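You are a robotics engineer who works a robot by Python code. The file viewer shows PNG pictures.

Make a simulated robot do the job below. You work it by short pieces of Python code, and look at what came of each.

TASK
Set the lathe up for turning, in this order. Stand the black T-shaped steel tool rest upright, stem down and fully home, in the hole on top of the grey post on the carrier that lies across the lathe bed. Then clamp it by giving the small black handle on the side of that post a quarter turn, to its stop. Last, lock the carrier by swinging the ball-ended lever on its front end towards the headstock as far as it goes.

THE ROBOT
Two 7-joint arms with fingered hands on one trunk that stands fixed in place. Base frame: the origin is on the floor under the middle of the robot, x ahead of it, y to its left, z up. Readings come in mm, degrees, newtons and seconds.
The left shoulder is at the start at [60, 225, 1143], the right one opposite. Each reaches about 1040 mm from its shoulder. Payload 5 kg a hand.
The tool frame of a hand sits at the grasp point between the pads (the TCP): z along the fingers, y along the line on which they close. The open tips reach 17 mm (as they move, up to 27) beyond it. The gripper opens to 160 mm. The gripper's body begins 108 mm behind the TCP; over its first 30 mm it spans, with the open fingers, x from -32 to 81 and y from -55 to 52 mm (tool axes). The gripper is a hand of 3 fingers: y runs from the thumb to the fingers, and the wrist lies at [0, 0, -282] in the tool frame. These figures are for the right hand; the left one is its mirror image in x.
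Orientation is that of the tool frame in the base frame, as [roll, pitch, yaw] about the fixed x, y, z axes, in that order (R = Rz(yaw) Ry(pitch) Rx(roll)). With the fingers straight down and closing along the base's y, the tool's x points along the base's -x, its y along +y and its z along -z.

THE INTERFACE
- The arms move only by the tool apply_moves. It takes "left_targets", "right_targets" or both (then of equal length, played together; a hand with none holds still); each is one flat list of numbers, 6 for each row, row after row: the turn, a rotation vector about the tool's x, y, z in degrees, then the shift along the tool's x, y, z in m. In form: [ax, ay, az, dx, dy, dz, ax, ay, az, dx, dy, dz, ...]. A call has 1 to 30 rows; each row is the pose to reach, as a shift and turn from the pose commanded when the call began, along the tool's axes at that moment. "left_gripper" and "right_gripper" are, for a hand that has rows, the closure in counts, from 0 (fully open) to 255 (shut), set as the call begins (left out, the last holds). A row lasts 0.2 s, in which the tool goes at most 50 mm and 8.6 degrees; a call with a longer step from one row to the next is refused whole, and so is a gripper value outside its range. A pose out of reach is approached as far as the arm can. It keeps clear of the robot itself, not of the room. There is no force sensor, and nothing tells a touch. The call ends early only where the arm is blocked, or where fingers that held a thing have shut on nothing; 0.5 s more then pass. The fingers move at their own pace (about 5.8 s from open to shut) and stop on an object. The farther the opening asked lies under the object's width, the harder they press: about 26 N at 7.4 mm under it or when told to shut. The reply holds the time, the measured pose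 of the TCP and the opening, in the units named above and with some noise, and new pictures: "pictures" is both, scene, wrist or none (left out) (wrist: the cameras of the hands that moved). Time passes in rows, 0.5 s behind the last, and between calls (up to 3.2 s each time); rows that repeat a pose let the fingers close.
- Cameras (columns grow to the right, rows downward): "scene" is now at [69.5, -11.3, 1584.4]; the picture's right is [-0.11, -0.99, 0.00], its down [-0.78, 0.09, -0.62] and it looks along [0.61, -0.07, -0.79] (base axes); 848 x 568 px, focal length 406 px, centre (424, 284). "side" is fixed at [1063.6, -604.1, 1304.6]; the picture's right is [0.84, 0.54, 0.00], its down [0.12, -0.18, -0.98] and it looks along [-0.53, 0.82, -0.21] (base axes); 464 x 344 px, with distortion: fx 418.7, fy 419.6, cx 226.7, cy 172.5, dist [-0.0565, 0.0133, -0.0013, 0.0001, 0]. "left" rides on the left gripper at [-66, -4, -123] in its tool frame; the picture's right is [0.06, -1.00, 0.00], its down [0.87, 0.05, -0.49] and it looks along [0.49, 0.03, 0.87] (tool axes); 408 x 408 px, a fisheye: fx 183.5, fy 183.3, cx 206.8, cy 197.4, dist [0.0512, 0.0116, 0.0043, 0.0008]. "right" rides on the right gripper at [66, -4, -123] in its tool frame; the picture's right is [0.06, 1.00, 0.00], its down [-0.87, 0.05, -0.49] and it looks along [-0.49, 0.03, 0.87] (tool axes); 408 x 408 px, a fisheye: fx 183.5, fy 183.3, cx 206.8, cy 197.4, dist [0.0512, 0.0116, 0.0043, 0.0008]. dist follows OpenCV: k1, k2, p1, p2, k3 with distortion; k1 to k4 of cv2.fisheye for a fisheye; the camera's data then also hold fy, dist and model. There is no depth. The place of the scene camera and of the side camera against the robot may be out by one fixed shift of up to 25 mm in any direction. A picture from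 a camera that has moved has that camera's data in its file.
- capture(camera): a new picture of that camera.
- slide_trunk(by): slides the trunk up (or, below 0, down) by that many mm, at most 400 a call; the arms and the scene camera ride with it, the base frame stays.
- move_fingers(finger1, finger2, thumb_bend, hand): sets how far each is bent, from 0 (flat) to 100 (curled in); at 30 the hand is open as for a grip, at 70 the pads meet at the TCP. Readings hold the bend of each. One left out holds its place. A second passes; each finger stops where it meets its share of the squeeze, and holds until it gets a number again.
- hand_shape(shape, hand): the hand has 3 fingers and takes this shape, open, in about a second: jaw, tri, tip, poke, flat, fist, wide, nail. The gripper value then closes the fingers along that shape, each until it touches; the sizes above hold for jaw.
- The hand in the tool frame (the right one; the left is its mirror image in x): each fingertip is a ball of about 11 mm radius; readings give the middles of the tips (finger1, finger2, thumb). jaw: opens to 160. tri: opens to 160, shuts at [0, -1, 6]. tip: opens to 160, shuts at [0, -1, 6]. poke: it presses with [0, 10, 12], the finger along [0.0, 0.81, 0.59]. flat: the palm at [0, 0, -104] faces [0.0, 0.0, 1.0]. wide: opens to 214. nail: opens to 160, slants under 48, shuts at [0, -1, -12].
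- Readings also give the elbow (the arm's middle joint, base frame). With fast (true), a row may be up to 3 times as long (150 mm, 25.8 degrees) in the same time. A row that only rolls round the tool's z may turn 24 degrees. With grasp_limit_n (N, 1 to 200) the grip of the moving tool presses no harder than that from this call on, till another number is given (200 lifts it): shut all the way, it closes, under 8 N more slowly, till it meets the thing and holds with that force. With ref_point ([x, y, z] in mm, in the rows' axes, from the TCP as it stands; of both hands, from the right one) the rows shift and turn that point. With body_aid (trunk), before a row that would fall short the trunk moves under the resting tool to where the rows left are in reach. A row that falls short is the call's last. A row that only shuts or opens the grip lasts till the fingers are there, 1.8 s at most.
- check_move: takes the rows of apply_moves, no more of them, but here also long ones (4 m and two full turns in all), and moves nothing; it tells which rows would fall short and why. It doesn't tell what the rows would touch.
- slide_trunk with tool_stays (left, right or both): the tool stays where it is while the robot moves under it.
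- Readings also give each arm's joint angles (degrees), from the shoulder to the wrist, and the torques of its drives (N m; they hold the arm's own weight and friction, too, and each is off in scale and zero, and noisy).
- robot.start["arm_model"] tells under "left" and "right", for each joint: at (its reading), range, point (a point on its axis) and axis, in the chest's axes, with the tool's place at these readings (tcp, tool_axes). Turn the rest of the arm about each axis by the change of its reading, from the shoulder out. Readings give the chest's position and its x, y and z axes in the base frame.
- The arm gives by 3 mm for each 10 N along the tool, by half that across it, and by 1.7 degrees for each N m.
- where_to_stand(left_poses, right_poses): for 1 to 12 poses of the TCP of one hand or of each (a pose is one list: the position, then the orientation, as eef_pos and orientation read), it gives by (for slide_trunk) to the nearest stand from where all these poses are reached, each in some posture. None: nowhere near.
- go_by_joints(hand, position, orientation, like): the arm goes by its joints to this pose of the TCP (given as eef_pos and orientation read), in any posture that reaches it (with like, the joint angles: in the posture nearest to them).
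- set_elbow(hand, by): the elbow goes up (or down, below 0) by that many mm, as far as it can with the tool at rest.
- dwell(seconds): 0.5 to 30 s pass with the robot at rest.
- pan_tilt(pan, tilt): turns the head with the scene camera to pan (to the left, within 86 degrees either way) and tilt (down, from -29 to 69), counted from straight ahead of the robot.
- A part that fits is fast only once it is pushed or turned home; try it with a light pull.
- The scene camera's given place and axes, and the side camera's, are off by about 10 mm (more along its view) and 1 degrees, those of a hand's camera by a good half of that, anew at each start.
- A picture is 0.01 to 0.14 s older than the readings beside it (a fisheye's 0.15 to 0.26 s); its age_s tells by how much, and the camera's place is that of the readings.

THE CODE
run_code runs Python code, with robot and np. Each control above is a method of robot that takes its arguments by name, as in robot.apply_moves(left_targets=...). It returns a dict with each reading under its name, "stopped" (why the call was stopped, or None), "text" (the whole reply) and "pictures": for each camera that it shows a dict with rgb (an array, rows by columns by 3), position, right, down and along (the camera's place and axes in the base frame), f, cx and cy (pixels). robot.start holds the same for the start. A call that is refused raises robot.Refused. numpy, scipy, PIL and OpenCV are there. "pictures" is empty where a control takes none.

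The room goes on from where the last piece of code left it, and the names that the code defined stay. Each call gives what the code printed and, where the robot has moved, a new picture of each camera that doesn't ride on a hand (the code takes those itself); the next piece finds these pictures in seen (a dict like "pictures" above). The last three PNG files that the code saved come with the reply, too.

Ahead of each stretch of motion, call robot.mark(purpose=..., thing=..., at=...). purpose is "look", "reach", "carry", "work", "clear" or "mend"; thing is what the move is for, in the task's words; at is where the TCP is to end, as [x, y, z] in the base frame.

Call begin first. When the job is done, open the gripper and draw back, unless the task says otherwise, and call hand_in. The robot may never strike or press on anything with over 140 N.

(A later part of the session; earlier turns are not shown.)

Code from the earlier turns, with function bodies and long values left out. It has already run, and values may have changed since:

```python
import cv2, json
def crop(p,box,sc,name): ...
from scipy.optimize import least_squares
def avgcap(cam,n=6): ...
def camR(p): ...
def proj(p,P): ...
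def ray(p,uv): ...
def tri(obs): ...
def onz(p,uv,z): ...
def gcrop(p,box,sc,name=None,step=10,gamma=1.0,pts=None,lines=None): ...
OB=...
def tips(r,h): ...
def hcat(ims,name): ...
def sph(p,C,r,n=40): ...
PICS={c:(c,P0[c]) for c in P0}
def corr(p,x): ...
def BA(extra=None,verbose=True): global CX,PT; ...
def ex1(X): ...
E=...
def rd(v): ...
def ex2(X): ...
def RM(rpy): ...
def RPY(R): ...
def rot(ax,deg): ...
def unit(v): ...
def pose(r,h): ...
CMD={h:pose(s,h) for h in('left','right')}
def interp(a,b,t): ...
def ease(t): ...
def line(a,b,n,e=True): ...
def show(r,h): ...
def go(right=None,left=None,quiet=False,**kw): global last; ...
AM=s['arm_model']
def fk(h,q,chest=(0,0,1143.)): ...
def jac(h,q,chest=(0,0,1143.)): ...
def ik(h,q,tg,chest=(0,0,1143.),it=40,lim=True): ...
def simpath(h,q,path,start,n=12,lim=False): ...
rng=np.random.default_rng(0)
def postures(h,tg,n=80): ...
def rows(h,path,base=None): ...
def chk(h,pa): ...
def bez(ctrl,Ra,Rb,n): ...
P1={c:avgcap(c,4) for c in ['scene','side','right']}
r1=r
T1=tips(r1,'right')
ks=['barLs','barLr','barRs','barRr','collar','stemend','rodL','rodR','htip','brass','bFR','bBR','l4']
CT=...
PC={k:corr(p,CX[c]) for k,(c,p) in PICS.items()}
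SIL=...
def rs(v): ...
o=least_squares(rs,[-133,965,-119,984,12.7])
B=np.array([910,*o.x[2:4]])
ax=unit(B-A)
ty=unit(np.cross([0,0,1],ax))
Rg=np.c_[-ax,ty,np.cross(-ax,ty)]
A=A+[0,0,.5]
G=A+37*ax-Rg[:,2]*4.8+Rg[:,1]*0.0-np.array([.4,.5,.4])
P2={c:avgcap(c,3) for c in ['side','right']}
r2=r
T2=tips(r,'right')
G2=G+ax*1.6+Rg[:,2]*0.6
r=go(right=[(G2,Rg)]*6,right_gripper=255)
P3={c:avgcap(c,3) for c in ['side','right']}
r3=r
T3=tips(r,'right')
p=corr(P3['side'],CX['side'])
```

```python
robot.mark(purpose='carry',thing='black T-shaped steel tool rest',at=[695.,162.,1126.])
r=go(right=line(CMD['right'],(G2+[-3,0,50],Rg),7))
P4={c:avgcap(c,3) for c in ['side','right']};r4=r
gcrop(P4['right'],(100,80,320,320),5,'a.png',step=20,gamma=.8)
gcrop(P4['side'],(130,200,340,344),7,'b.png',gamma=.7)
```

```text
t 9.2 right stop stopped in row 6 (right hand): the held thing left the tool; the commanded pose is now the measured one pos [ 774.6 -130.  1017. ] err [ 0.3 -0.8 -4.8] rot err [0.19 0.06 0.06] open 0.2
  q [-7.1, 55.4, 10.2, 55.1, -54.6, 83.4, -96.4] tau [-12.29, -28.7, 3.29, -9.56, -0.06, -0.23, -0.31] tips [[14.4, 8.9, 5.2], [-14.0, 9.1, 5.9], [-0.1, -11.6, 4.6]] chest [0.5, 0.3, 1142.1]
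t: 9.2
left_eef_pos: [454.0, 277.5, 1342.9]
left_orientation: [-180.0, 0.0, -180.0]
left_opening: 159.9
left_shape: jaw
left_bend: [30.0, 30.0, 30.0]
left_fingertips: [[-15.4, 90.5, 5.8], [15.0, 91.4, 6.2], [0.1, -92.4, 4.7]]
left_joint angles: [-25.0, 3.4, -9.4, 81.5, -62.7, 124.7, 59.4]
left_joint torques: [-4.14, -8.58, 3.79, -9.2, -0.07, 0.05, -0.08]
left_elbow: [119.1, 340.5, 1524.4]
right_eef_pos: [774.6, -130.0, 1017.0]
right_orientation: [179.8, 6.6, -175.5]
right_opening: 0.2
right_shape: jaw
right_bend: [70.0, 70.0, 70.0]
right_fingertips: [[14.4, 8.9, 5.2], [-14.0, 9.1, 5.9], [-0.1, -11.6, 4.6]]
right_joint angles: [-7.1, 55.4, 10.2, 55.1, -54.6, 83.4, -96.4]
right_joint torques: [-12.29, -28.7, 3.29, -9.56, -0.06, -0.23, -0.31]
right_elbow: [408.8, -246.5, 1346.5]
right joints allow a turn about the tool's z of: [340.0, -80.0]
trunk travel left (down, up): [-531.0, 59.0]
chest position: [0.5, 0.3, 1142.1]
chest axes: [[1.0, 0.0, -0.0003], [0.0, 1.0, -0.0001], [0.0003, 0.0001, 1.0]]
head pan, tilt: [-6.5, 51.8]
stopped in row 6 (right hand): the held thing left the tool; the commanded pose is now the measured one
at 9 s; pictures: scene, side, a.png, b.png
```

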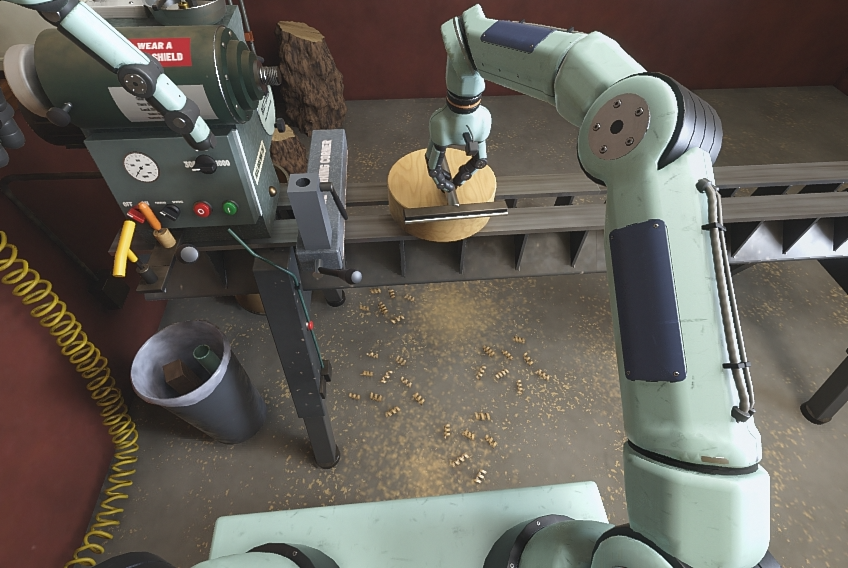

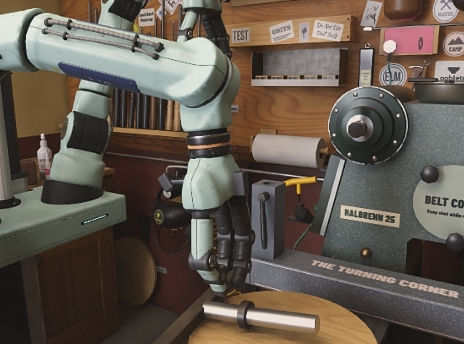

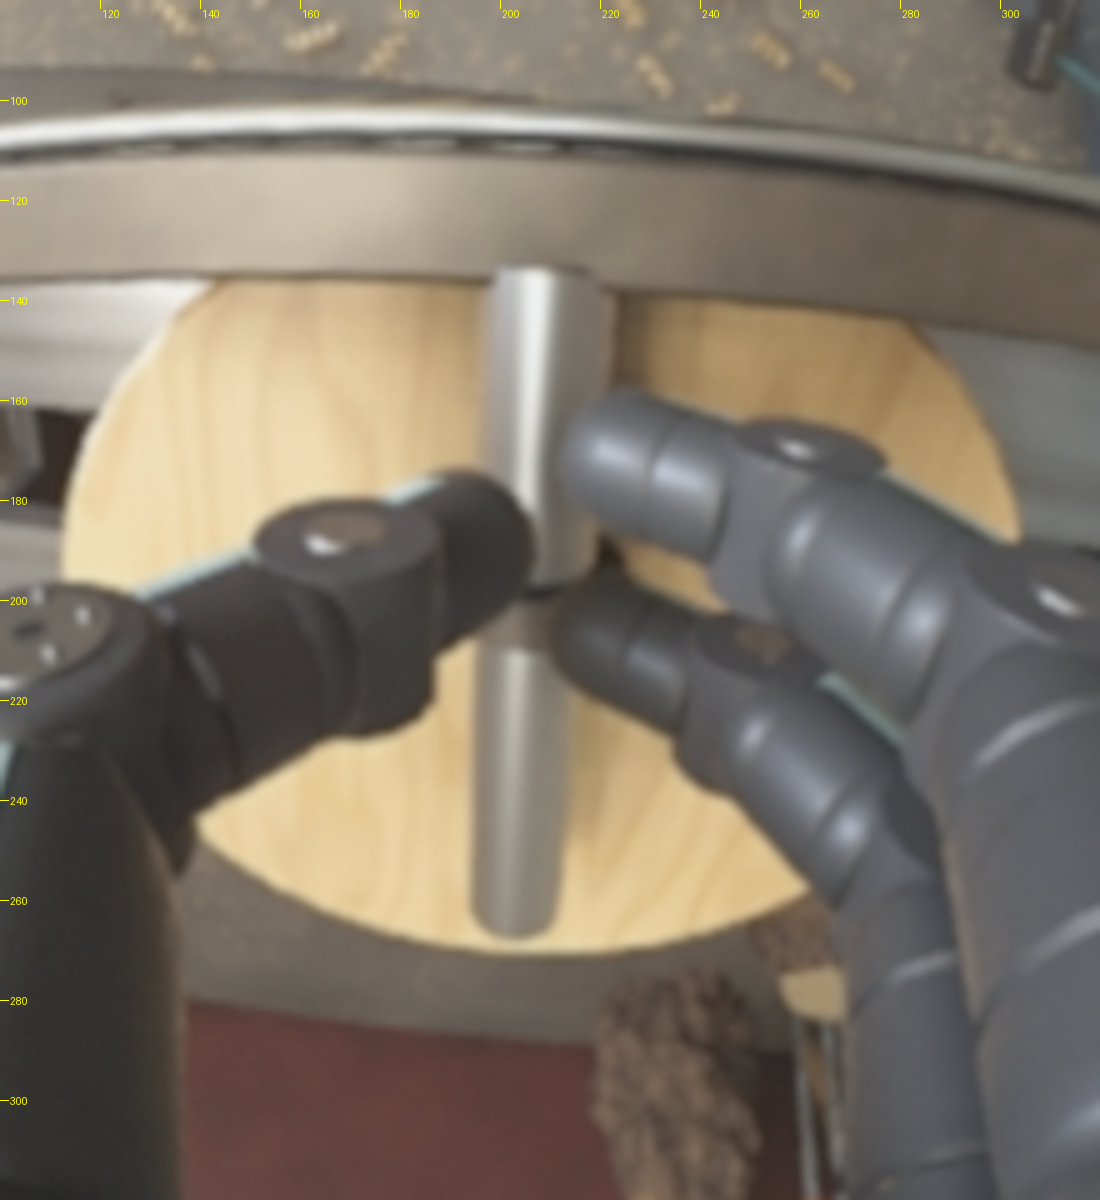

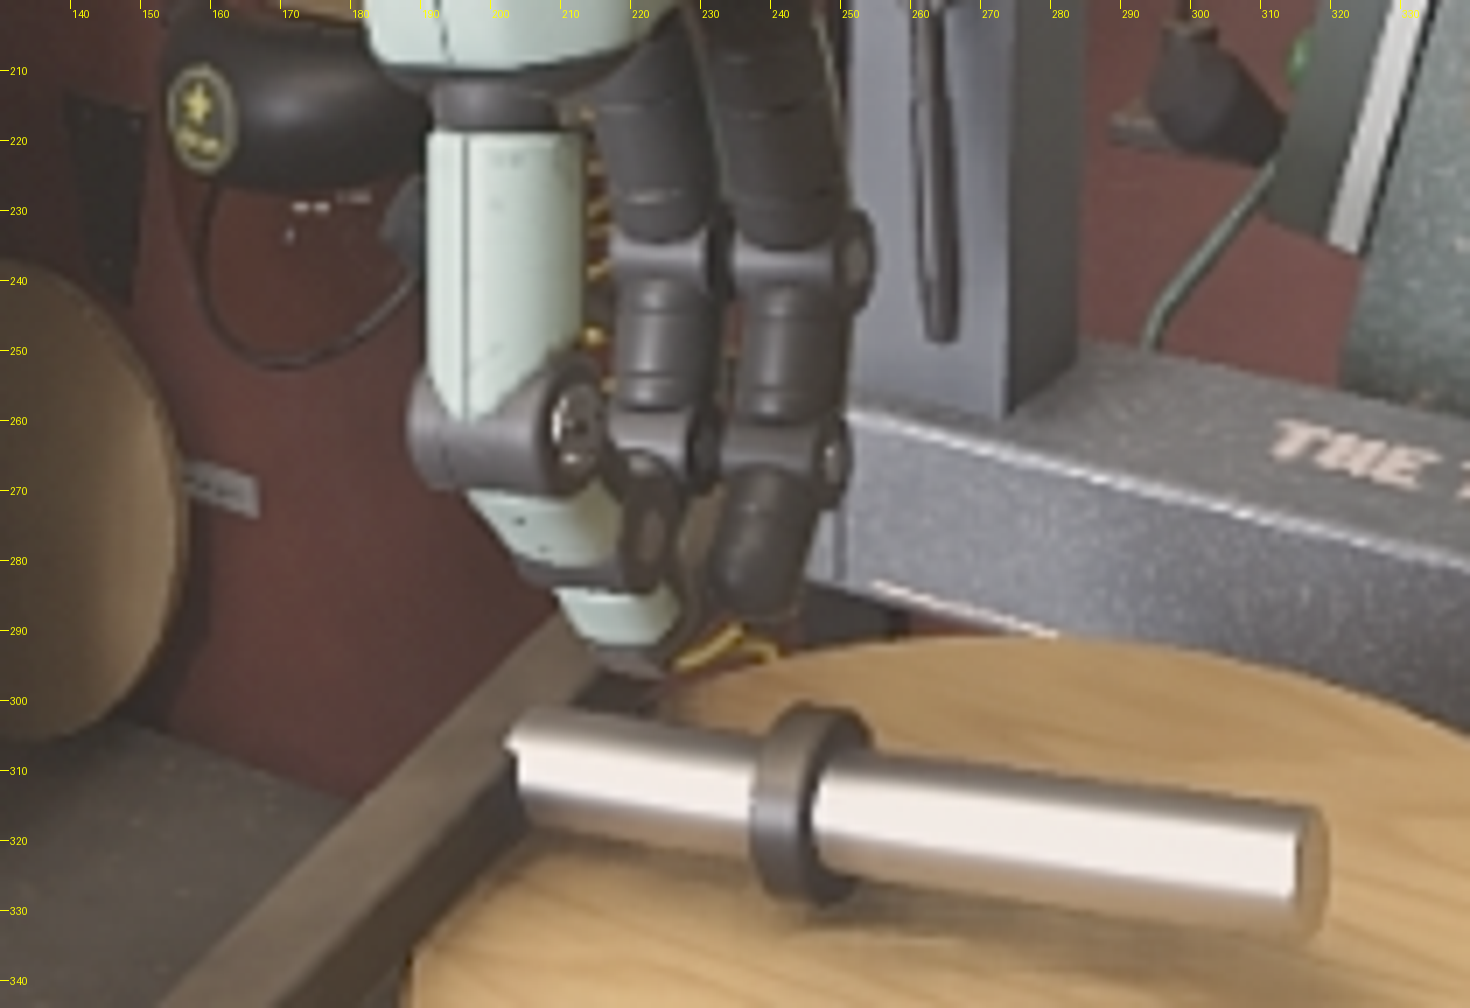

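```python
CMD['right']=pose(r4,'right')
P4['scene']=avgcap('scene',3)
def toolcam(p,r,h='right'):
    q=corr(p,CX[h]);t,R=pose(r,h);q=dict(q);q['position']=R.T@(q['position']-t)
    for k in('right','down','along'):q[k]=R.T@q[k]
    return q
TC=toolcam(P1['right'],r1);print(TC['position'],TC['along'])
def onx(p,uv,x):
    d=ray(p,uv);return p['position']+d*(x-p['position'][0])/d[0]
for nm,f_dip,f_pip,t_dip,t_pip in [('160',(336,183),(357,211),(84,185),(71,211.5)),('56',(297,174.5),(343,207),(136,184.5),(76,211)),('22',(274,170.5),(322,200),(158,185.5),(106,206)),('0',(262,169.5),(314,198),(169,186),(106,206))]:
    print(nm,onx(TC,f_dip,27).round(),onx(TC,f_pip,29).round(),onx(TC,t_dip,14).round(),onx(TC,t_pip,17).round())
p=corr(P4['right'],CX['right'])
gcrop(p,(70,90,350,280),5.5,'a.png',gamma=.8,pts=[PT[k] for k in ks])
p=corr(P4['side'],CX['side'])
gcrop(p,(130,265,390,344),6,'b.png',gamma=.7,pts=[PT[k] for k in ks])
p=corr(P4['scene'],CX['scene'])
gcrop(p,(380,140,520,250),9,'c.png',gamma=.7,pts=[PT[k] for k in ks])
print(r3['text'])
```

```text
[  63.57984768   -4.49843532 -118.93866482] [-0.49349351  0.01793886  0.86956446]
160 [ 27.  78. -27.] [ 29.  65. -63.] [ 14. -84. -24.] [ 17. -68. -58.]
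56 [ 27.  53. -19.] [ 29.  58. -60.] [ 14. -47. -20.] [ 17. -66. -57.]
22 [ 27.  38. -16.] [ 29.  49. -54.] [ 14. -33. -20.] [ 17. -52. -51.]
0 [ 27.  30. -16.] [ 29.  45. -53.] [ 14. -26. -20.] [ 17. -52. -51.]
t: 7.7
left_eef_pos: [454.1, 277.4, 1343.0]
left_orientation: [-180.0, 0.0, -180.0]
left_opening: 159.9
left_shape: jaw
left_bend: [30.0, 30.0, 30.0]
left_fingertips: [[-15.4, 90.5, 5.8], [15.0, 91.4, 6.2], [0.1, -92.4, 4.7]]
left_joint angles: [-25.1, 3.4, -9.4, 81.5, -62.7, 124.8, 59.4]
left_joint torques: [-4.13, -8.37, 3.77, -9.1, -0.06, 0.0, -0.06]
left_elbow: [119.1, 340.5, 1524.4]
right_eef_pos: [777.4, -129.2, 971.5]
right_orientation: [179.8, 6.2, -175.4]
right_opening: 22.2
right_shape: jaw
right_bend: [66.0, 66.0, 64.0]
right_fingertips: [[14.6, 19.6, 6.0], [-14.8, 20.3, 5.7], [0.0, -22.0, 3.9]]
right_joint angles: [-5.5, 58.0, 10.7, 57.2, -54.3, 78.1, -93.3]
right_joint torques: [-11.36, -33.05, 3.38, -10.72, -0.46, -0.28, -0.33]
right_elbow: [419.2, -249.1, 1324.1]
right joints allow a turn about the tool's z of: [330.0, -80.0]
trunk travel left (down, up): [-531.0, 59.0]
chest position: [0.5, 0.3, 1142.1]
chest axes: [[1.0, 0.0, -0.0003], [0.0, 1.0, -0.0001], [0.0003, 0.0001, 1.0]]
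head pan, tilt: [-6.5, 51.8]
at 9 s; pictures: a.png, b.png, c.png
```

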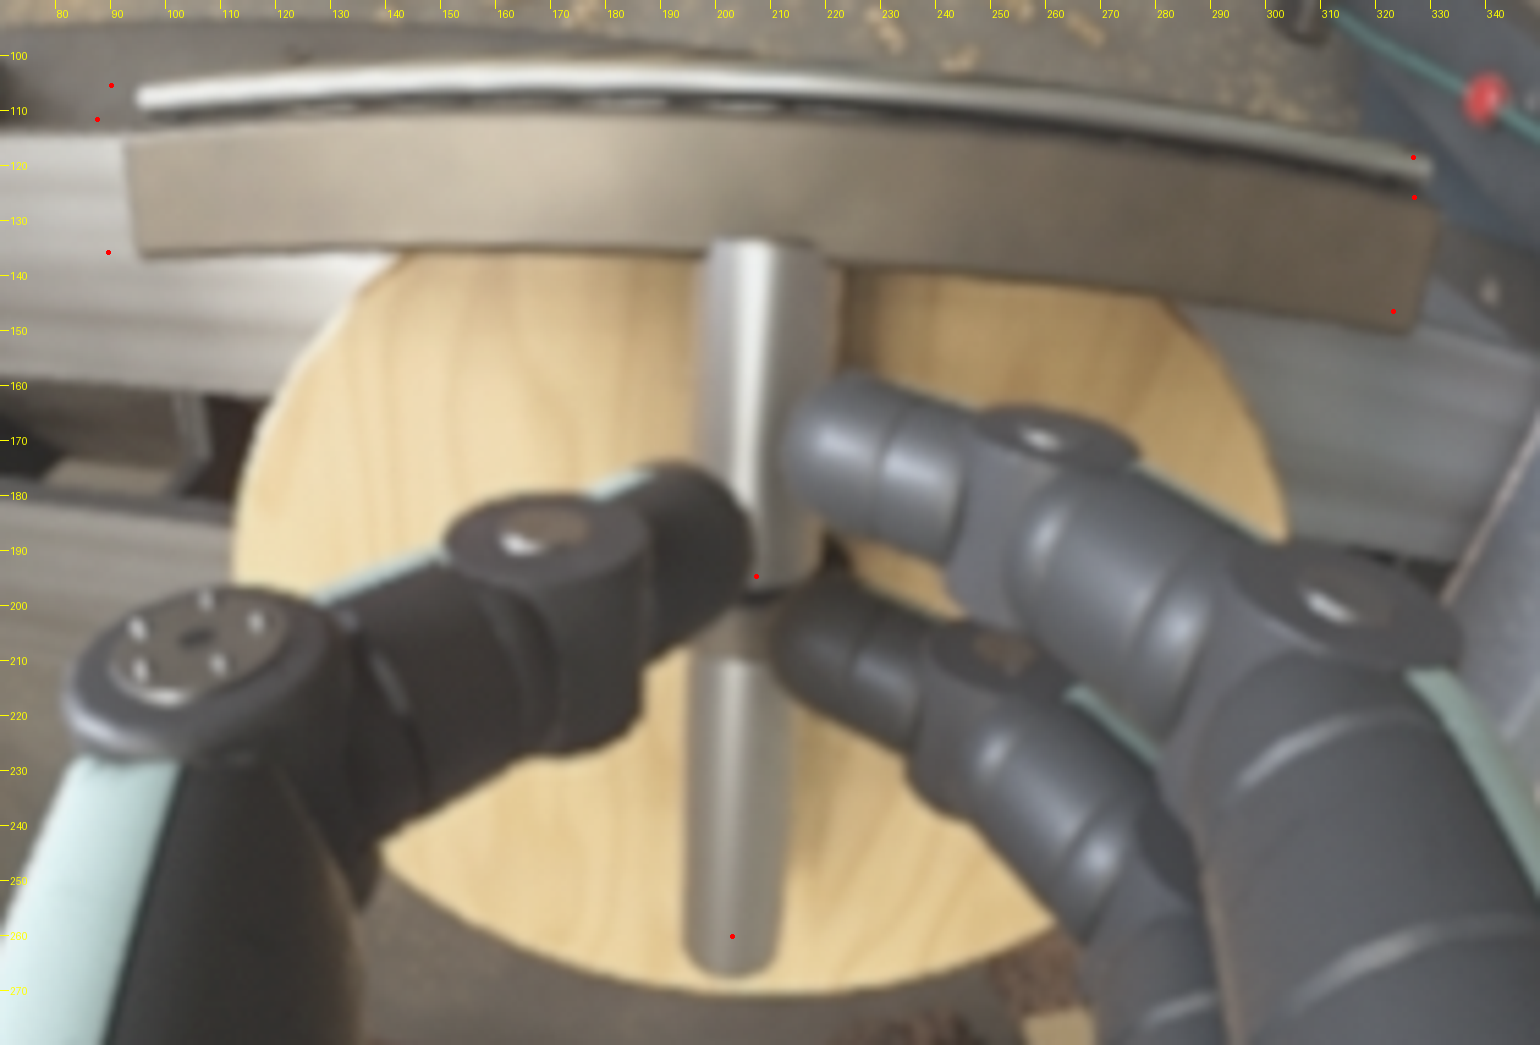

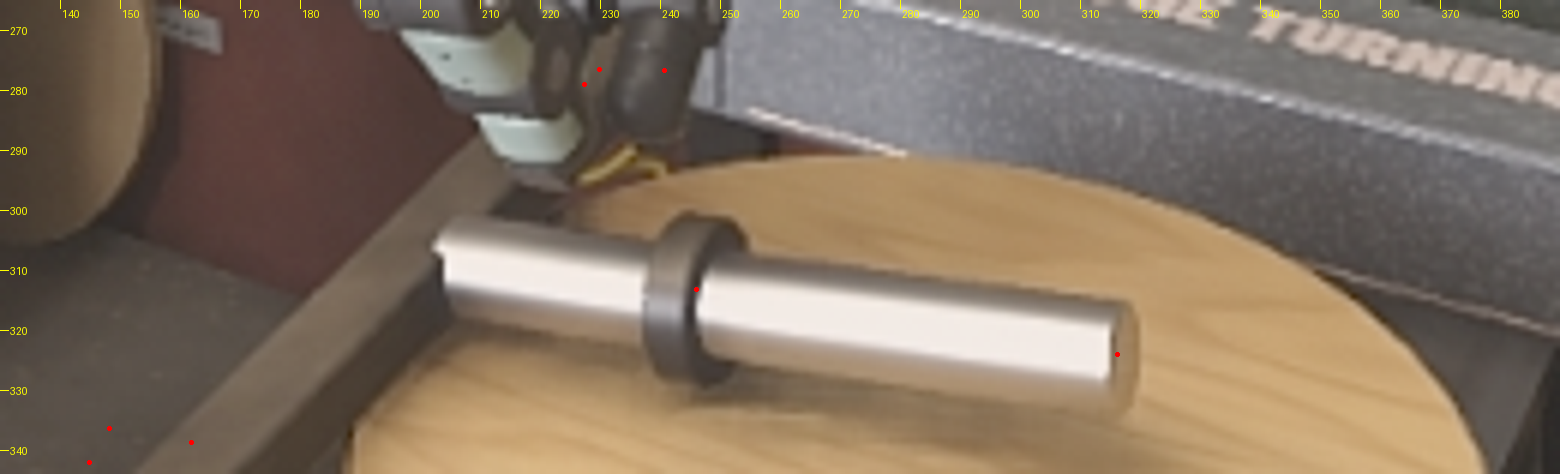

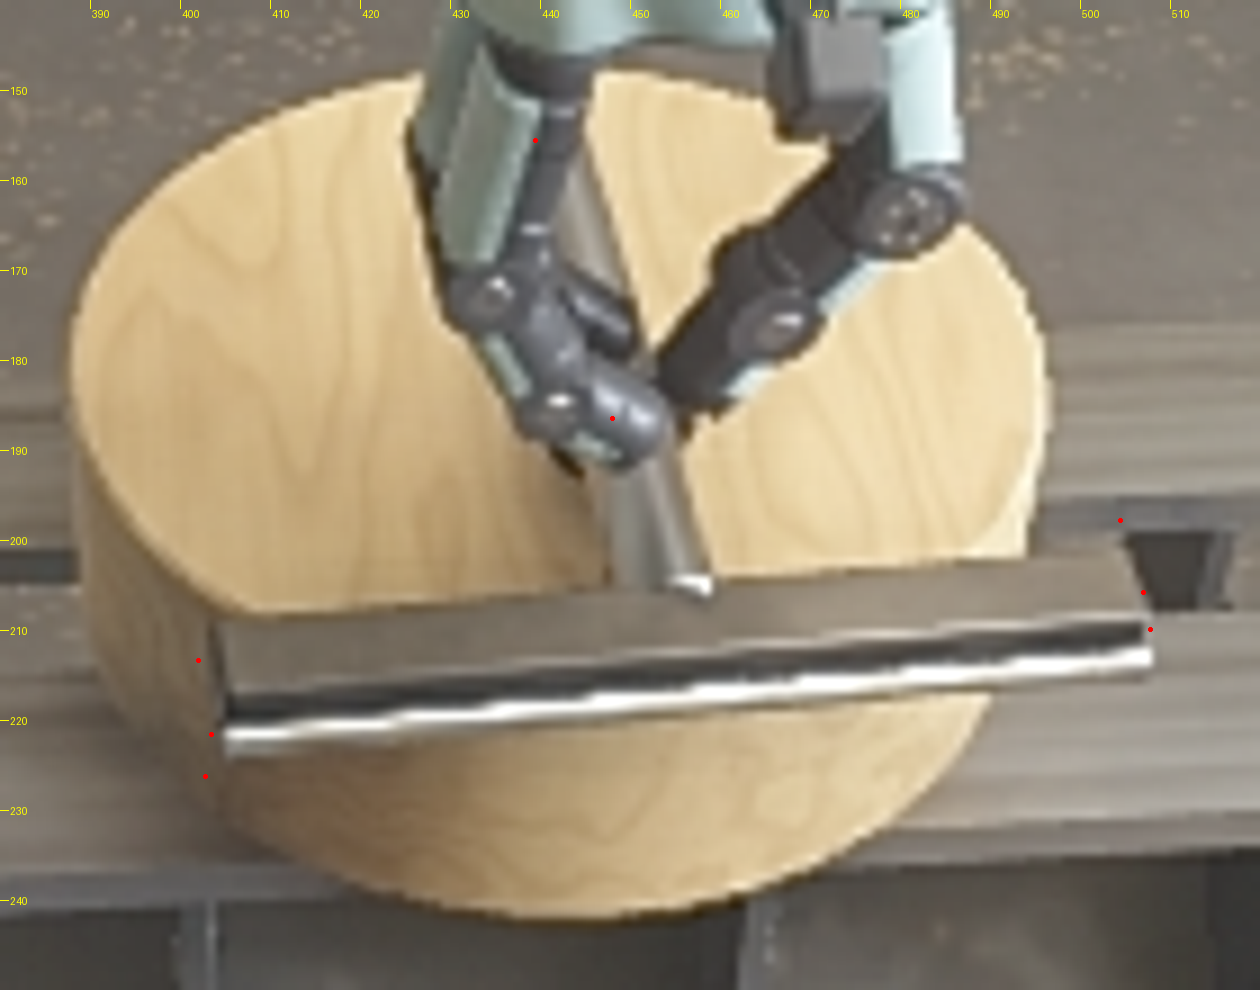

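```python
def shift(a,b,box):
    g=lambda p:cv2.cvtColor(p['rgb'],cv2.COLOR_RGB2GRAY).astype(np.float32)
    A_,B_=g(a),g(b);T_=A_[box[1]:box[3],box[0]:box[2]]
    W=np.array([[1,0,box[0]],[0,1,box[1]]],np.float32)
    cc,W=cv2.findTransformECC(T_,B_,W,cv2.MOTION_TRANSLATION,(3,200,1e-6),None,3)
    return (W[:,2]-box[:2]).round(2),round(cc,3)
for nm,b in dict(palm=(195,195,232,240),ring=(192,165,230,192),wrist=(195,100,235,140),fore=(60,55,130,100),post=(255,175,290,215),stem=(270,300,325,338)).items(): print(nm,shift(P2['side'],P3['side'],b))
def wrench(r,r0,h='right'):
    J=jac(h,r[h+'_joint angles']);dt=np.array(r[h+'_joint torques'])-np.array(r0[h+'_joint torques'])
    return np.linalg.lstsq(J.T,-dt,rcond=None)[0].round(2)
print(wrench(r3,r2),wrench(r4,r2))
hcat([gcrop(P2['side'],(170,150,270,344),6,gamma=.7),gcrop(P3['side'],(170,150,270,344),6,gamma=.7)],'a.png')
hcat([gcrop(P2['right'],(0,0,408,408),2,gamma=.8,step=40),gcrop(P3['right'],(0,0,408,408),2,gamma=.8,step=40)],'b.png')
print(P2['right']['position'],P3['right']['position'])
```

```text
palm (array([1.26, 1.05]), 0.999)
ring (array([1.41, 0.97]), 0.975)
wrist (array([0.91, 1.  ]), 0.997)
fore (array([0.65, 1.18]), 0.995)
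post (array([-0.05,  0.09]), 0.996)
stem (array([0.03, 0.02]), 1.0)
[ 3.58  2.93 -5.11  0.06  0.65 -0.  ] [-3.16 -1.36 -1.1   1.12 -1.25  0.18]
[ 694.4 -138.9 1087. ] [ 697.7 -139.1 1085.1]
at 9 s; pictures: a.png, b.png
```

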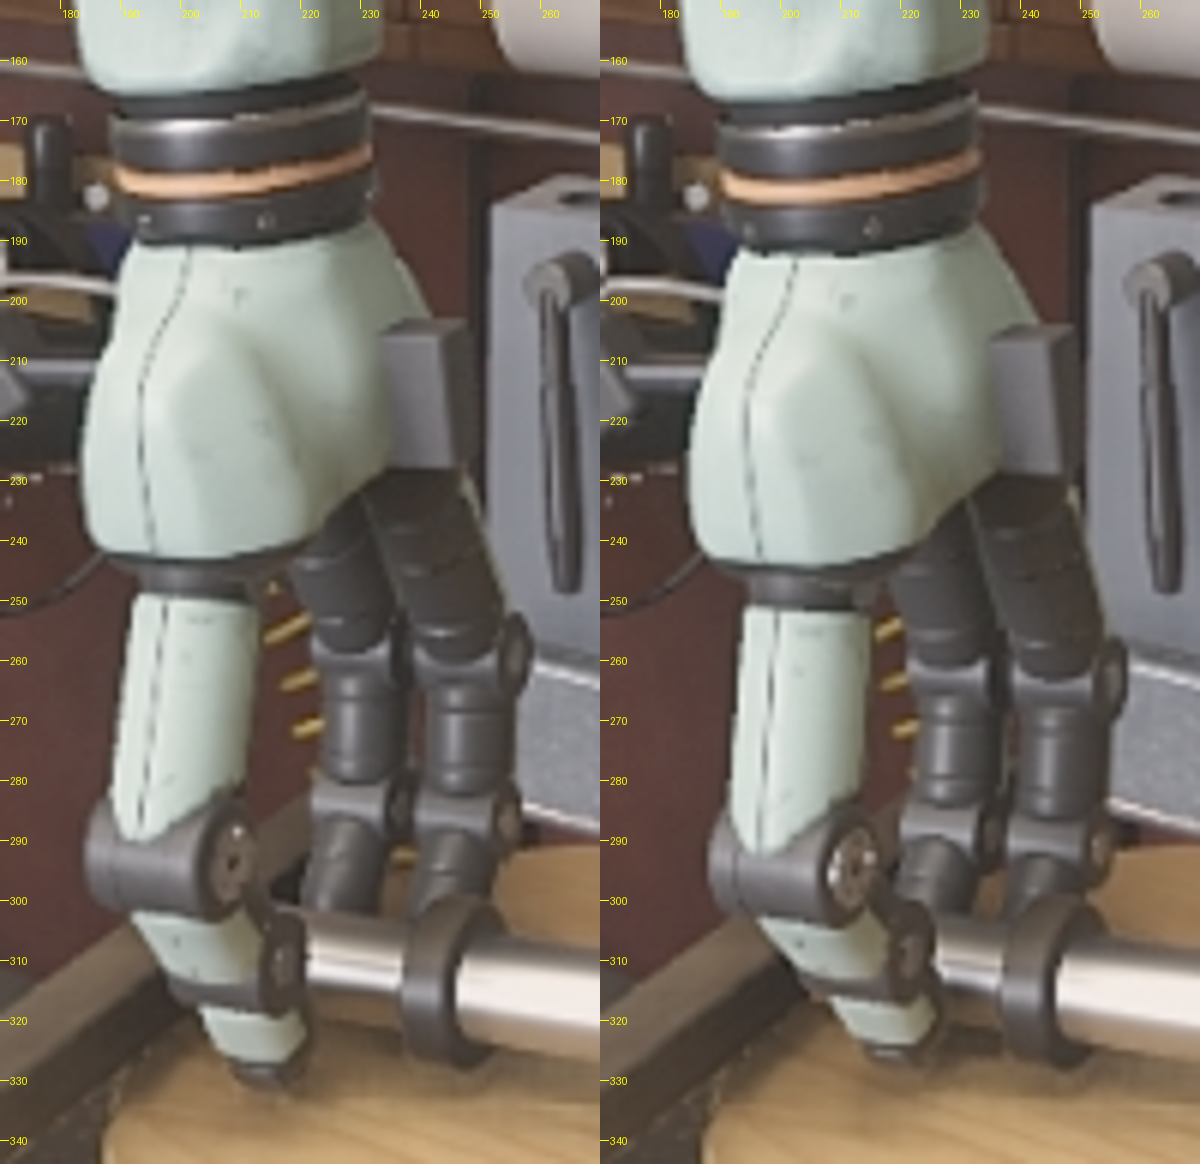

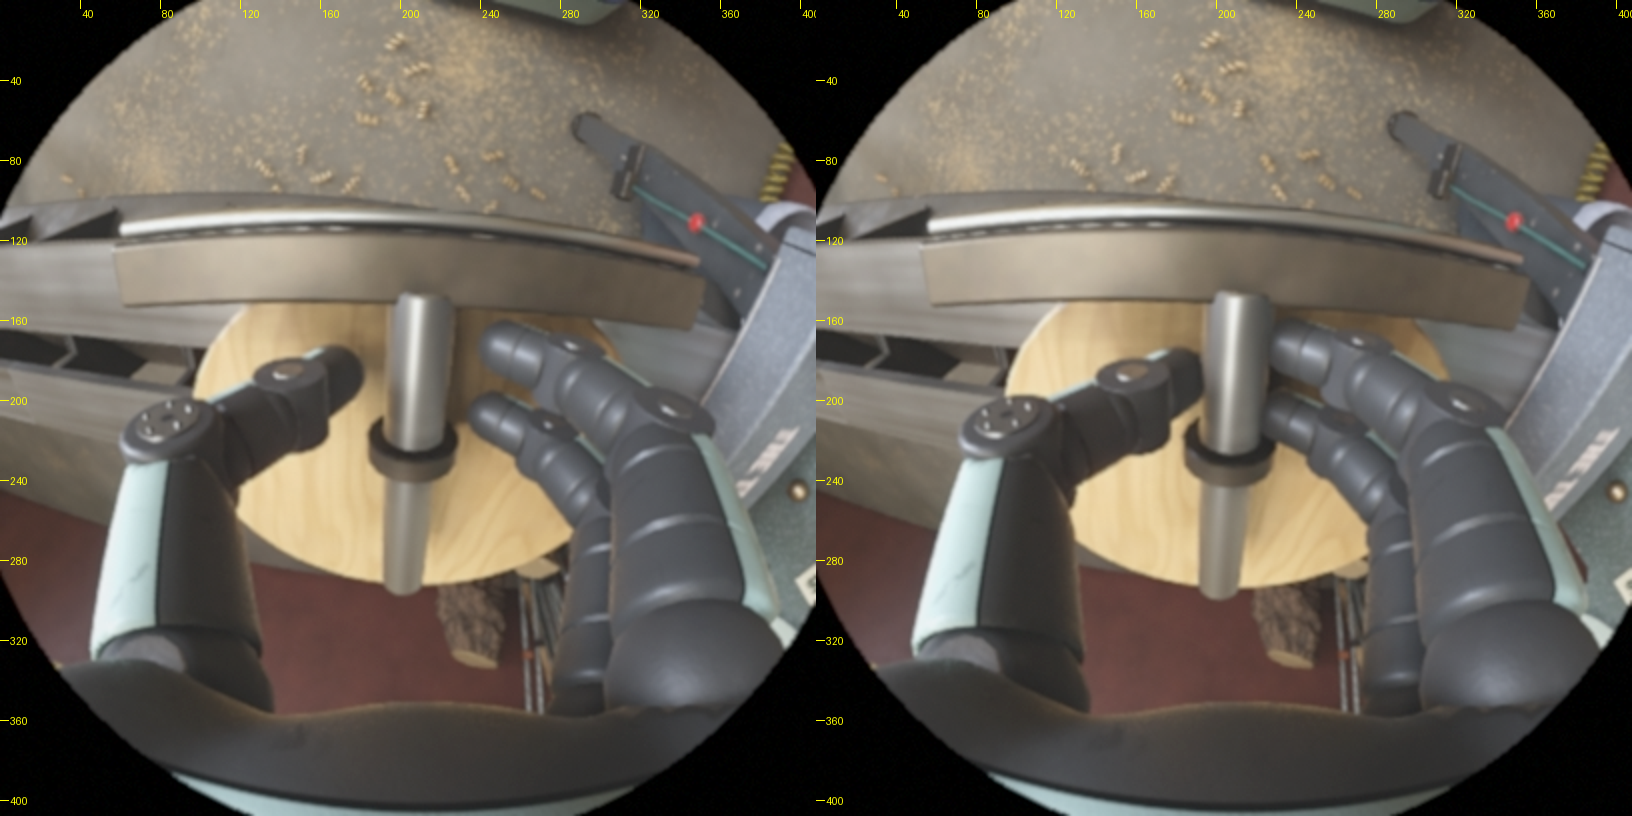

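```python
pr,psd,psc=corr(P4['right'],CX['right']),corr(P4['side'],CX['side']),corr(P4['scene'],CX['scene'])
N={}
for k,o in dict(barLs=[(pr,(326.3,151)),(psc,(404.3,208.6))],barLr=[(pr,(332,127.5)),(psc,(405.3,217.3))],barRs=[(pr,(95.5,137.2)),(psc,(504.7,201.2))],barRr=[(pr,(92.7,116)),(psc,(507,208.8))],
  stemend=[(pr,(202.5,260.3)),(psd,(317.3,324.8))]).items():
    N[k],e=tri([(a,np.array(b)) for a,b in o]);print(k,N[k],e)
cs=(N['barLs']+N['barRs'])/2;bd=unit(N['barLs']+N['barLr']-N['barRs']-N['barRr']);print(cs,bd)
A2=np.array([740.2,-133.9,963.5]);yaw=4.7
U=rot([0,0,1],yaw)@[1,0,0];V=rot([0,0,1],yaw)@[0,1,0];Z=np.array([0,0,1.])
def Rp(p,yaw=0):
    c,s_=np.cos(np.radians(p)),np.sin(np.radians(p))
    return rot([0,0,1],yaw)@np.array([[0,-1,0],[-s_,0,-c],[c,0,-s_]]).T
def from_thumb(u,v,z,o,R):
    th=A2+u*U+v*V;th[2]=z
    return th-R@[0,-(12+o/2),5]
R55=Rp(55,yaw)
GL=from_thumb(24,89,972,50,R55);GR=from_thumb(24,-89,967,50,R55);print(GL,GR)
# 2D clearance of bar section to the finger capsules along a straight approach
def clear(tcp,v,o):
    c=A2+v*V+Z*v*bd[2];up=np.cross(ax,V)
    pts=[c+ax*a+up*b for a in np.linspace(-15,6.8,8) for b in(-7.3,7.3)]+[c+ax*(-18.3+3.2*np.cos(t))+up*3.2*np.sin(t) for t in np.linspace(0,6.3,10)]
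    q=((np.array(pts)-tcp)@R55)[:,1:]
    def seg(a,b,r):
        a,b=np.array(a),np.array(b);t=np.clip((q-a)@(b-a)/((b-a)@(b-a)),0,1);return (np.linalg.norm(q-a-np.outer(t,b-a),axis=1)-r).min()
    return round(seg((10+o/2,6),(30+o*.41,-17),10),1),round(seg((-12-o/2,5),(-26-o*.375,-20),12),1)
for d in(0,10,20,30,40,50):
    print(d,clear(GL-R55[:,2]*d,89,50),clear(GR-R55[:,2]*d,-89,50),'steeper',clear(GL-Rp(72,yaw)[:,2]*d,89,50),clear(GR-Rp(68,yaw)[:,2]*d,-89,50))
H=PT['hole'].copy()
pl=[(GL+[-60,10,140],R55),(GL,R55),(GL+[90,8,180],R55),(np.array([700,50,1290.]),Rp(55)),(np.array([700,251,1280.]),Rp(55)),(np.array([700,251,1150.]),Rp(60))]
prr=[(GR+[-30,0,70],R55),(GR,R55),(GR+[90,8,185],R55),(np.array([700,-128,1290.]),Rp(55)),(np.array([700,73,1280.]),Rp(55)),(np.array([700,73,1150.]),Rp(60))]
simpath('left',r4['left_joint angles'],pl,CMD['left']);simpath('right',r4['right_joint angles'],prr,CMD['right'])
print(robot.check_move(left_targets=rows('left',pl),right_targets=rows('right',prr))['text'])
```

```text
barLs [737.3 -23.2 978.2] [[-0.1, -0.2], [-0.1, -0.1]]
barLr [715.  -23.9 973.9] [[-0.1, -0.1], [-0.0, -0.0]]
barRs [ 761.8 -249.1  962.5] [[-0.1, 0.0], [-0.0, 0.0]]
barRr [ 740.  -250.5  959.9] [[0.4, -0.2], [0.2, -0.1]]
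stemend [ 911.6 -118.9  983.3] [[0.1, 0.2], [-0.2, 0.2]]
[ 749.55 -136.15  970.35] [-0.10851282  0.99196066  0.06510769]
[723.76182196 -45.95118194 954.87343208] [ 738.34687649 -223.35263679  949.87343208]
0 (np.float64(26.6), np.float64(3.6)) (np.float64(21.3), np.float64(5.6)) steeper (np.float64(26.6), np.float64(3.6)) (np.float64(21.3), np.float64(5.6))
10 (np.float64(23.4), np.float64(0.6)) (np.float64(18.4), np.float64(3.6)) steeper (np.float64(20.7), np.float64(3.6)) (np.float64(16.3), np.float64(5.8))
20 (np.float64(21.6), np.float64(0.9)) (np.float64(18.0), np.float64(6.8)) steeper (np.float64(15.8), np.float64(6.1)) (np.float64(13.5), np.float64(10.5))
30 (np.float64(22.6), np.float64(7.3)) (np.float64(20.9), np.float64(13.8)) steeper (np.float64(13.8), np.float64(12.8)) (np.float64(14.6), np.float64(17.9))
40 (np.float64(26.4), np.float64(15.9)) (np.float64(26.1), np.float64(22.4)) steeper (np.float64(15.5), np.float64(21.2)) (np.float64(18.7), np.float64(26.5))
50 (np.float64(31.9), np.float64(24.6)) (np.float64(32.9), np.float64(31.2)) steeper (np.float64(20.1), np.float64(30.3)) (np.float64(25.2), np.float64(35.6))
[ 664.  -36. 1095.] [-51.  38. -22.  99. -55.  41. 239.] 0.0 elbow [ 244.  131. 1490.] wrist [ 503.  -49. 1326.]
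[724. -46. 955.] [-46.  56. -24.  93. -56.  25. 251.] 0.0 elbow [ 318.   67. 1410.] wrist [ 563.  -59. 1186.]
[ 814.  -38. 1135.] [-35.  52. -11.  61. -50.  58. 211.] 0.0 elbow [ 344.  120. 1410.] wrist [ 653.  -51. 1366.]
[ 700.   50. 1290.] [-39.  26. -11.  79. -51.  66. 200.] 0.0 elbow [ 229.  224. 1510.] wrist [ 538.   50. 1521.]
[ 700.  251. 1280.] [-22.  14. -13.  87. -41.  58. 181.] 0.0 elbow [ 189.  315. 1515.] wrist [ 538.  251. 1511.]
[ 700.  251. 1150.] [-18.  20. -14.  97. -38.  43. 187.] 0.0 elbow [ 225.  309. 1501.] wrist [ 559.  251. 1394.]
[ 708. -223. 1020.] [   7.   28.   13.  110.  -81.   26. -129.] 0.0 elbow [ 282. -359. 1452.] wrist [ 547. -237. 1251.]
[ 738. -223.  950.] [   6.   37.    8.  106.  -94.   21. -115.] 0.0 elbow [ 333. -347. 1414.] wrist [ 577. -237. 1181.]
[ 828. -215. 1135.] [   8.   38.   24.   75.  -64.   52. -168.] 0.0 elbow [ 335. -345. 1413.] wrist [ 667. -229. 1366.]
[ 700. -128. 1290.] [  -7.   21.   25.   83.  -67.   71. -159.] 0.0 elbow [ 236. -313. 1495.] wrist [ 538. -128. 1521.]
[ 700.   73. 1280.] [ -28.   39.   22.   67.  -79.   83. -149.] 0.0 elbow [ 301. -187. 1465.] wrist [ 538.   73. 1511.]
[ 700.   73. 1150.] [ -22.   43.   23.   79.  -78.   72. -137.] 0.0 elbow [ 332. -197. 1440.] wrist [ 559.   73. 1394.]
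every row is in reach
left fingertips at the last pose, as now bent (base frame): [[625.0, 266.0, 1098.0], [625.0, 236.0, 1098.0], [783.0, 251.0, 1190.0]]
right fingertips at the last pose, as now bent (base frame): [[695.0, 59.0, 1139.0], [695.0, 89.0, 1139.0], [713.0, 74.0, 1151.0]]
at 9 s; pictures: scene, side
```

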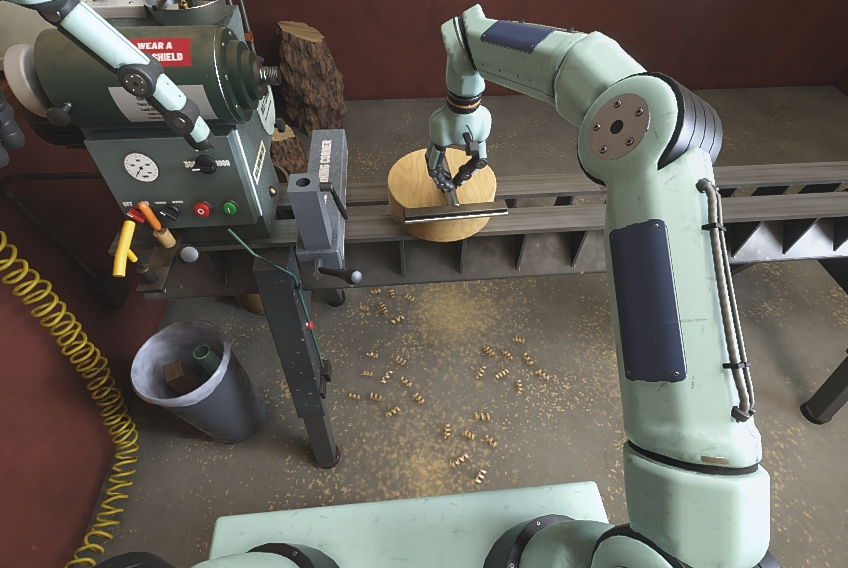

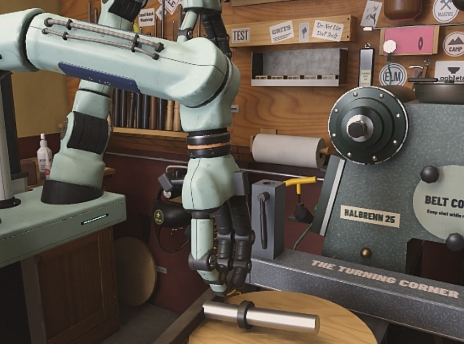

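```python
def manifold(h,tg,n=60):
    rg=np.array(AM[h]['range']);out=[]
    sg=1 if h=='left' else -1
    for i in range(n):
        q0=np.r_[rng.uniform(-50,20),rng.uniform(20,70),rng.uniform(-50,70),90,rng.uniform(-160,160),rng.uniform(-100,100),rng.uniform(-170,170)]
        q,e=ik(h,q0,(np.array(tg[0],float),tg[1]),it=80,lim=False)
        q=(q+180)%360-180
        if e<1e-3 and q[1]>0 and q[3]>0: out.append((q,fk(h,q)[2][3]))
    out.sort(key=lambda a:(a[0][5]>0,a[0][2]));pq=None
    for q,el in out:
        if pq is None or abs(q[2]-pq[2])>12: print(q.round(),el.round());pq=q
for h,pp in(('left',pl),('right',prr)):
    for i in(1,2,4): print(h,i);manifold(h,pp[i],40)
```

```text
left 1
[-72.  95. -87.  93. -79. -55.  -4.] [ 219. -135. 1235.]
[-70.  83. -74.  93. -97. -39.  -5.] [ 230. -105. 1302.]
[ -63.   69.  -55.   93. -138.  -22.   14.] [ 260.  -41. 1372.]
[-57.  62. -42.  93. 180. -18.  47.] [ 284.    6. 1397.]
[-45.  55. -23.  93. 135. -26.  85.] [ 320.   70. 1411.]
[-34.  53.  -8.  93. 120. -36.  99.] [ 347.  118. 1406.]
[-22.  53.  10.  93. 111. -48. 107.] [ 376.  167. 1387.]
[-10.  57.  29.  93. 104. -63. 112.] [ 407.  215. 1349.]
[  13.   87.   78.   93.   92. -113.  118.] [ 460.  278. 1141.]
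[-69.  79. -69.  93.  57.  33. 160.] [ 237.  -88. 1326.]
[ -64.   69.  -56.   93.   32.   22. -178.] [ 259.  -42. 1370.]
[ -56.   61.  -41.   93.  -13.   18. -140.] [ 286.    9. 1399.]
[ -37.   53.  -12.   93.  -74.   33. -101.] [ 340.  106. 1408.]
[-27.  53.   3.  93. -88.  43. -98.] [ 364.  147. 1397.]
[ -16.   55.   19.   93. -102.   55. -100.] [ 391.  191. 1371.]
[  -8.   58.   32.   93. -113.   66. -103.] [ 411.  223. 1341.]
[ 10. 117. 112.  93. 137. 149. 172.] [426. 194. 976.]
left 2
[ -57.   71.  -75.   61. -121.  -61.   23.] [ 299.  -19. 1359.]
[ -52.   62.  -54.   61. -151.  -54.   35.] [ 308.   29. 1395.]
[ -45.   56.  -34.   61. -175.  -53.   48.] [ 322.   72. 1409.]
[-40.  54. -22.  61. 171. -55.  56.] [ 334.   99. 1411.]
[-33.  52.  -7.  61. 157. -60.  65.] [ 349.  129. 1408.]
[-27.  52.   6.  61. 147. -64.  71.] [ 363.  152. 1399.]
[-12.  57.  38.  61. 126. -80.  84.] [ 400.  198. 1359.]
[ -7.  61.  52.  61. 118. -89.  88.] [ 417.  213. 1330.]
[-58.  74. -80.  61.  31.  63. 167.] [ 298.  -28. 1348.]
[ -54.   63.  -58.   61.    5.   55. -177.] [ 305.   20. 1390.]
[ -49.   59.  -44.   61.  -12.   53. -167.] [ 314.   52. 1404.]
[ -40.   54.  -22.   61.  -38.   55. -154.] [ 333.   98. 1412.]
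[ -33.   52.   -7.   61.  -55.   60. -147.] [ 349.  129. 1408.]
[ -26.   52.    7.   61.  -69.   65. -143.] [ 364.  154. 1398.]
[ -20.   53.   20.   61.  -82.   70. -142.] [ 379.  175. 1385.]
[ -14.   56.   35.   61.  -96.   78. -142.] [ 396.  195. 1365.]
[  -8.   60.   48.   61. -110.   86. -143.] [ 412.  209. 1339.]
left 4
[ -65.   43.  -94.   87. -120.  -65.  -14.] [ 212.  111. 1499.]
[ -63.   31.  -78.   87. -144.  -56.   -2.] [ 191.  178. 1522.]
[ -59.   25.  -66.   87. -159.  -54.    7.] [ 185.  220. 1527.]
[ -51.   20.  -52.   87. -171.  -54.   16.] [ 183.  255. 1526.]
[-24.  14. -16.  87. 170. -57.  31.] [ 188.  311. 1516.]
[ -7.  14.   6.  87. 163. -60.  37.] [ 193.  335. 1508.]
[  3.  15.  19.  87. 159. -62.  40.] [ 197.  350. 1501.]
[ 16.  16.  36.  87. 154. -66.  46.] [ 204.  371. 1491.]
[ 26.  19.  51.  87. 149. -70.  51.] [ 214.  392. 1477.]
[ 39.  30.  76.  87. 138. -84.  63.] [ 246.  437. 1432.]
[-65.  40. -90.  87.  21.  62. 134.] [ 205.  127. 1506.]
[-48.  19. -48.  87. -23.  54. 169.] [ 183.  264. 1525.]
[-35.  15. -29.  87. -34.  56. 176.] [ 186.  295. 1520.]
[ -18.   14.   -8.   87.  -43.   58. -178.] [ 190.  320. 1513.]
[  -4.   14.    9.   87.  -50.   60. -175.] [ 194.  339. 1506.]
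[  11.   15.   29.   87.  -58.   64. -171.] [ 201.  361. 1496.]
[  24.   18.   47.   87.  -68.   68. -168.] [ 211.  385. 1481.]
[  33.   23.   63.   87.  -78.   75. -166.] [ 225.  412. 1460.]
[  39.   30.   76.   87.  -90.   84. -165.] [ 246.  437. 1432.]
right 1
[-47.  68. -76. 106. -67. -48. -68.] [ 344.  -37. 1360.]
[ -29.   44.  -39.  106. -100.  -10.  -77.] [ 334. -203. 1438.]
[ -20.   40.  -27.  106. -161.   -3.  -24.] [ 333. -246. 1439.]
[ -7.  37.  -9. 106. 104. -11.  69.] [ 333. -301. 1431.]
[ 11.  38.  15. 106.  95. -25.  77.] [ 333. -366. 1404.]
[ 24.  42.  34. 106.  93. -37.  79.] [ 335. -415. 1369.]
[ 46.  66.  73. 106.  90. -75.  80.] [ 344. -504. 1207.]
[-35.  48. -49. 106.  82.  18.  91.] [ 336. -164. 1431.]
[-25.  42. -35. 106.  67.   7. 106.] [ 334. -220. 1439.]
[ -17.   39.  -22.  106.  -41.    3. -149.] [ 333. -260. 1438.]
[  -5.   37.   -7.  106.  -84.   12. -115.] [ 333. -307. 1429.]
[   4.   37.    6.  106.  -93.   20. -114.] [ 333. -343. 1416.]
[  18.   39.   24.  106. -102.   31. -118.] [ 334. -390. 1389.]
[  44.   61.   68.  106. -128.   69. -138.] [ 342. -497. 1238.]
[  49.   83.   89.  106. -151.   98. -160.] [ 352. -499. 1097.]
right 2
[ -43.   57.  -76.   75. -106.  -57.  -24.] [ 337. -104. 1410.]
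[ -37.   47.  -55.   75. -135.  -45.  -15.] [ 326. -165. 1441.]
[ -31.   42.  -42.   75. -153.  -42.   -5.] [ 323. -203. 1449.]
[ -23.   39.  -28.   75. -170.  -41.    6.] [ 322. -239. 1450.]
[ -4.  36.   5.  75. 158. -46.  29.] [ 328. -309. 1433.]
[ 15.  41.  39.  75. 134. -58.  46.] [ 343. -371. 1391.]
[ 23.  46.  54.  75. 125. -68.  53.] [ 355. -398. 1358.]
[  30.   72.   97.   75.  104. -105.   67.] [ 408. -417. 1213.]
[-43.  58. -76.  75.  44.  57. 125.] [ 338. -102. 1409.]
[-33.  44. -47.  75.  12.  43. 149.] [ 324. -189. 1446.]
[-13.  36. -10.  75. -31.  42. 177.] [ 324. -278. 1443.]
[  -5.   36.    2.   75.  -43.   45. -176.] [ 327. -303. 1435.]
[   4.   37.   18.   75.  -58.   50. -170.] [ 332. -334. 1420.]
[  12.   39.   32.   75.  -71.   55. -166.] [ 339. -360. 1401.]
[  21.   45.   51.   75.  -89.   66. -164.] [ 352. -393. 1365.]
[  26.   51.   65.   75. -103.   75. -165.] [ 365. -412. 1329.]
right 4
[ -74.   60.  -82.   67. -124.  -73.   27.] [ 195.   14. 1438.]
[ -71.   53.  -67.   67. -143.  -68.   34.] [ 200.  -24. 1464.]
[-54.  39. -25.  67. 177. -69.  58.] [ 239. -118. 1488.]
[-45.  38.  -8.  67. 165. -73.  66.] [ 260. -147. 1484.]
[-37.  38.   6.  67. 157. -77.  72.] [ 278. -167. 1477.]
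[-29.  39.  21.  67. 149. -83.  79.] [ 300. -186. 1465.]
[ -11.   50.   61.   67.  132. -105.   95.] [ 365. -220. 1407.]
[  -8.   73.  104.   67.  120. -150.  118.] [ 434. -184. 1289.]
[-74.  70. -98.  67.  31.  83. 154.] [ 202.   55. 1396.]
[-73.  58. -78.  67.  12.  72. 169.] [ 195.    6. 1445.]
[ -68.   48.  -57.   67.  -11.   67. -176.] [ 207.  -51. 1476.]
[ -60.   42.  -38.   67.  -30.   67. -165.] [ 225.  -93. 1487.]
[ -51.   39.  -19.   67.  -47.   70. -158.] [ 247. -129. 1488.]
[ -41.   38.   -2.   67.  -60.   75. -153.] [ 268. -155. 1482.]
[ -34.   38.   12.   67.  -71.   79. -150.] [ 286. -175. 1473.]
[ -24.   41.   31.   67.  -86.   87. -148.] [ 314. -197. 1455.]
at 9 s; pictures: none, as the robot has not moved
```

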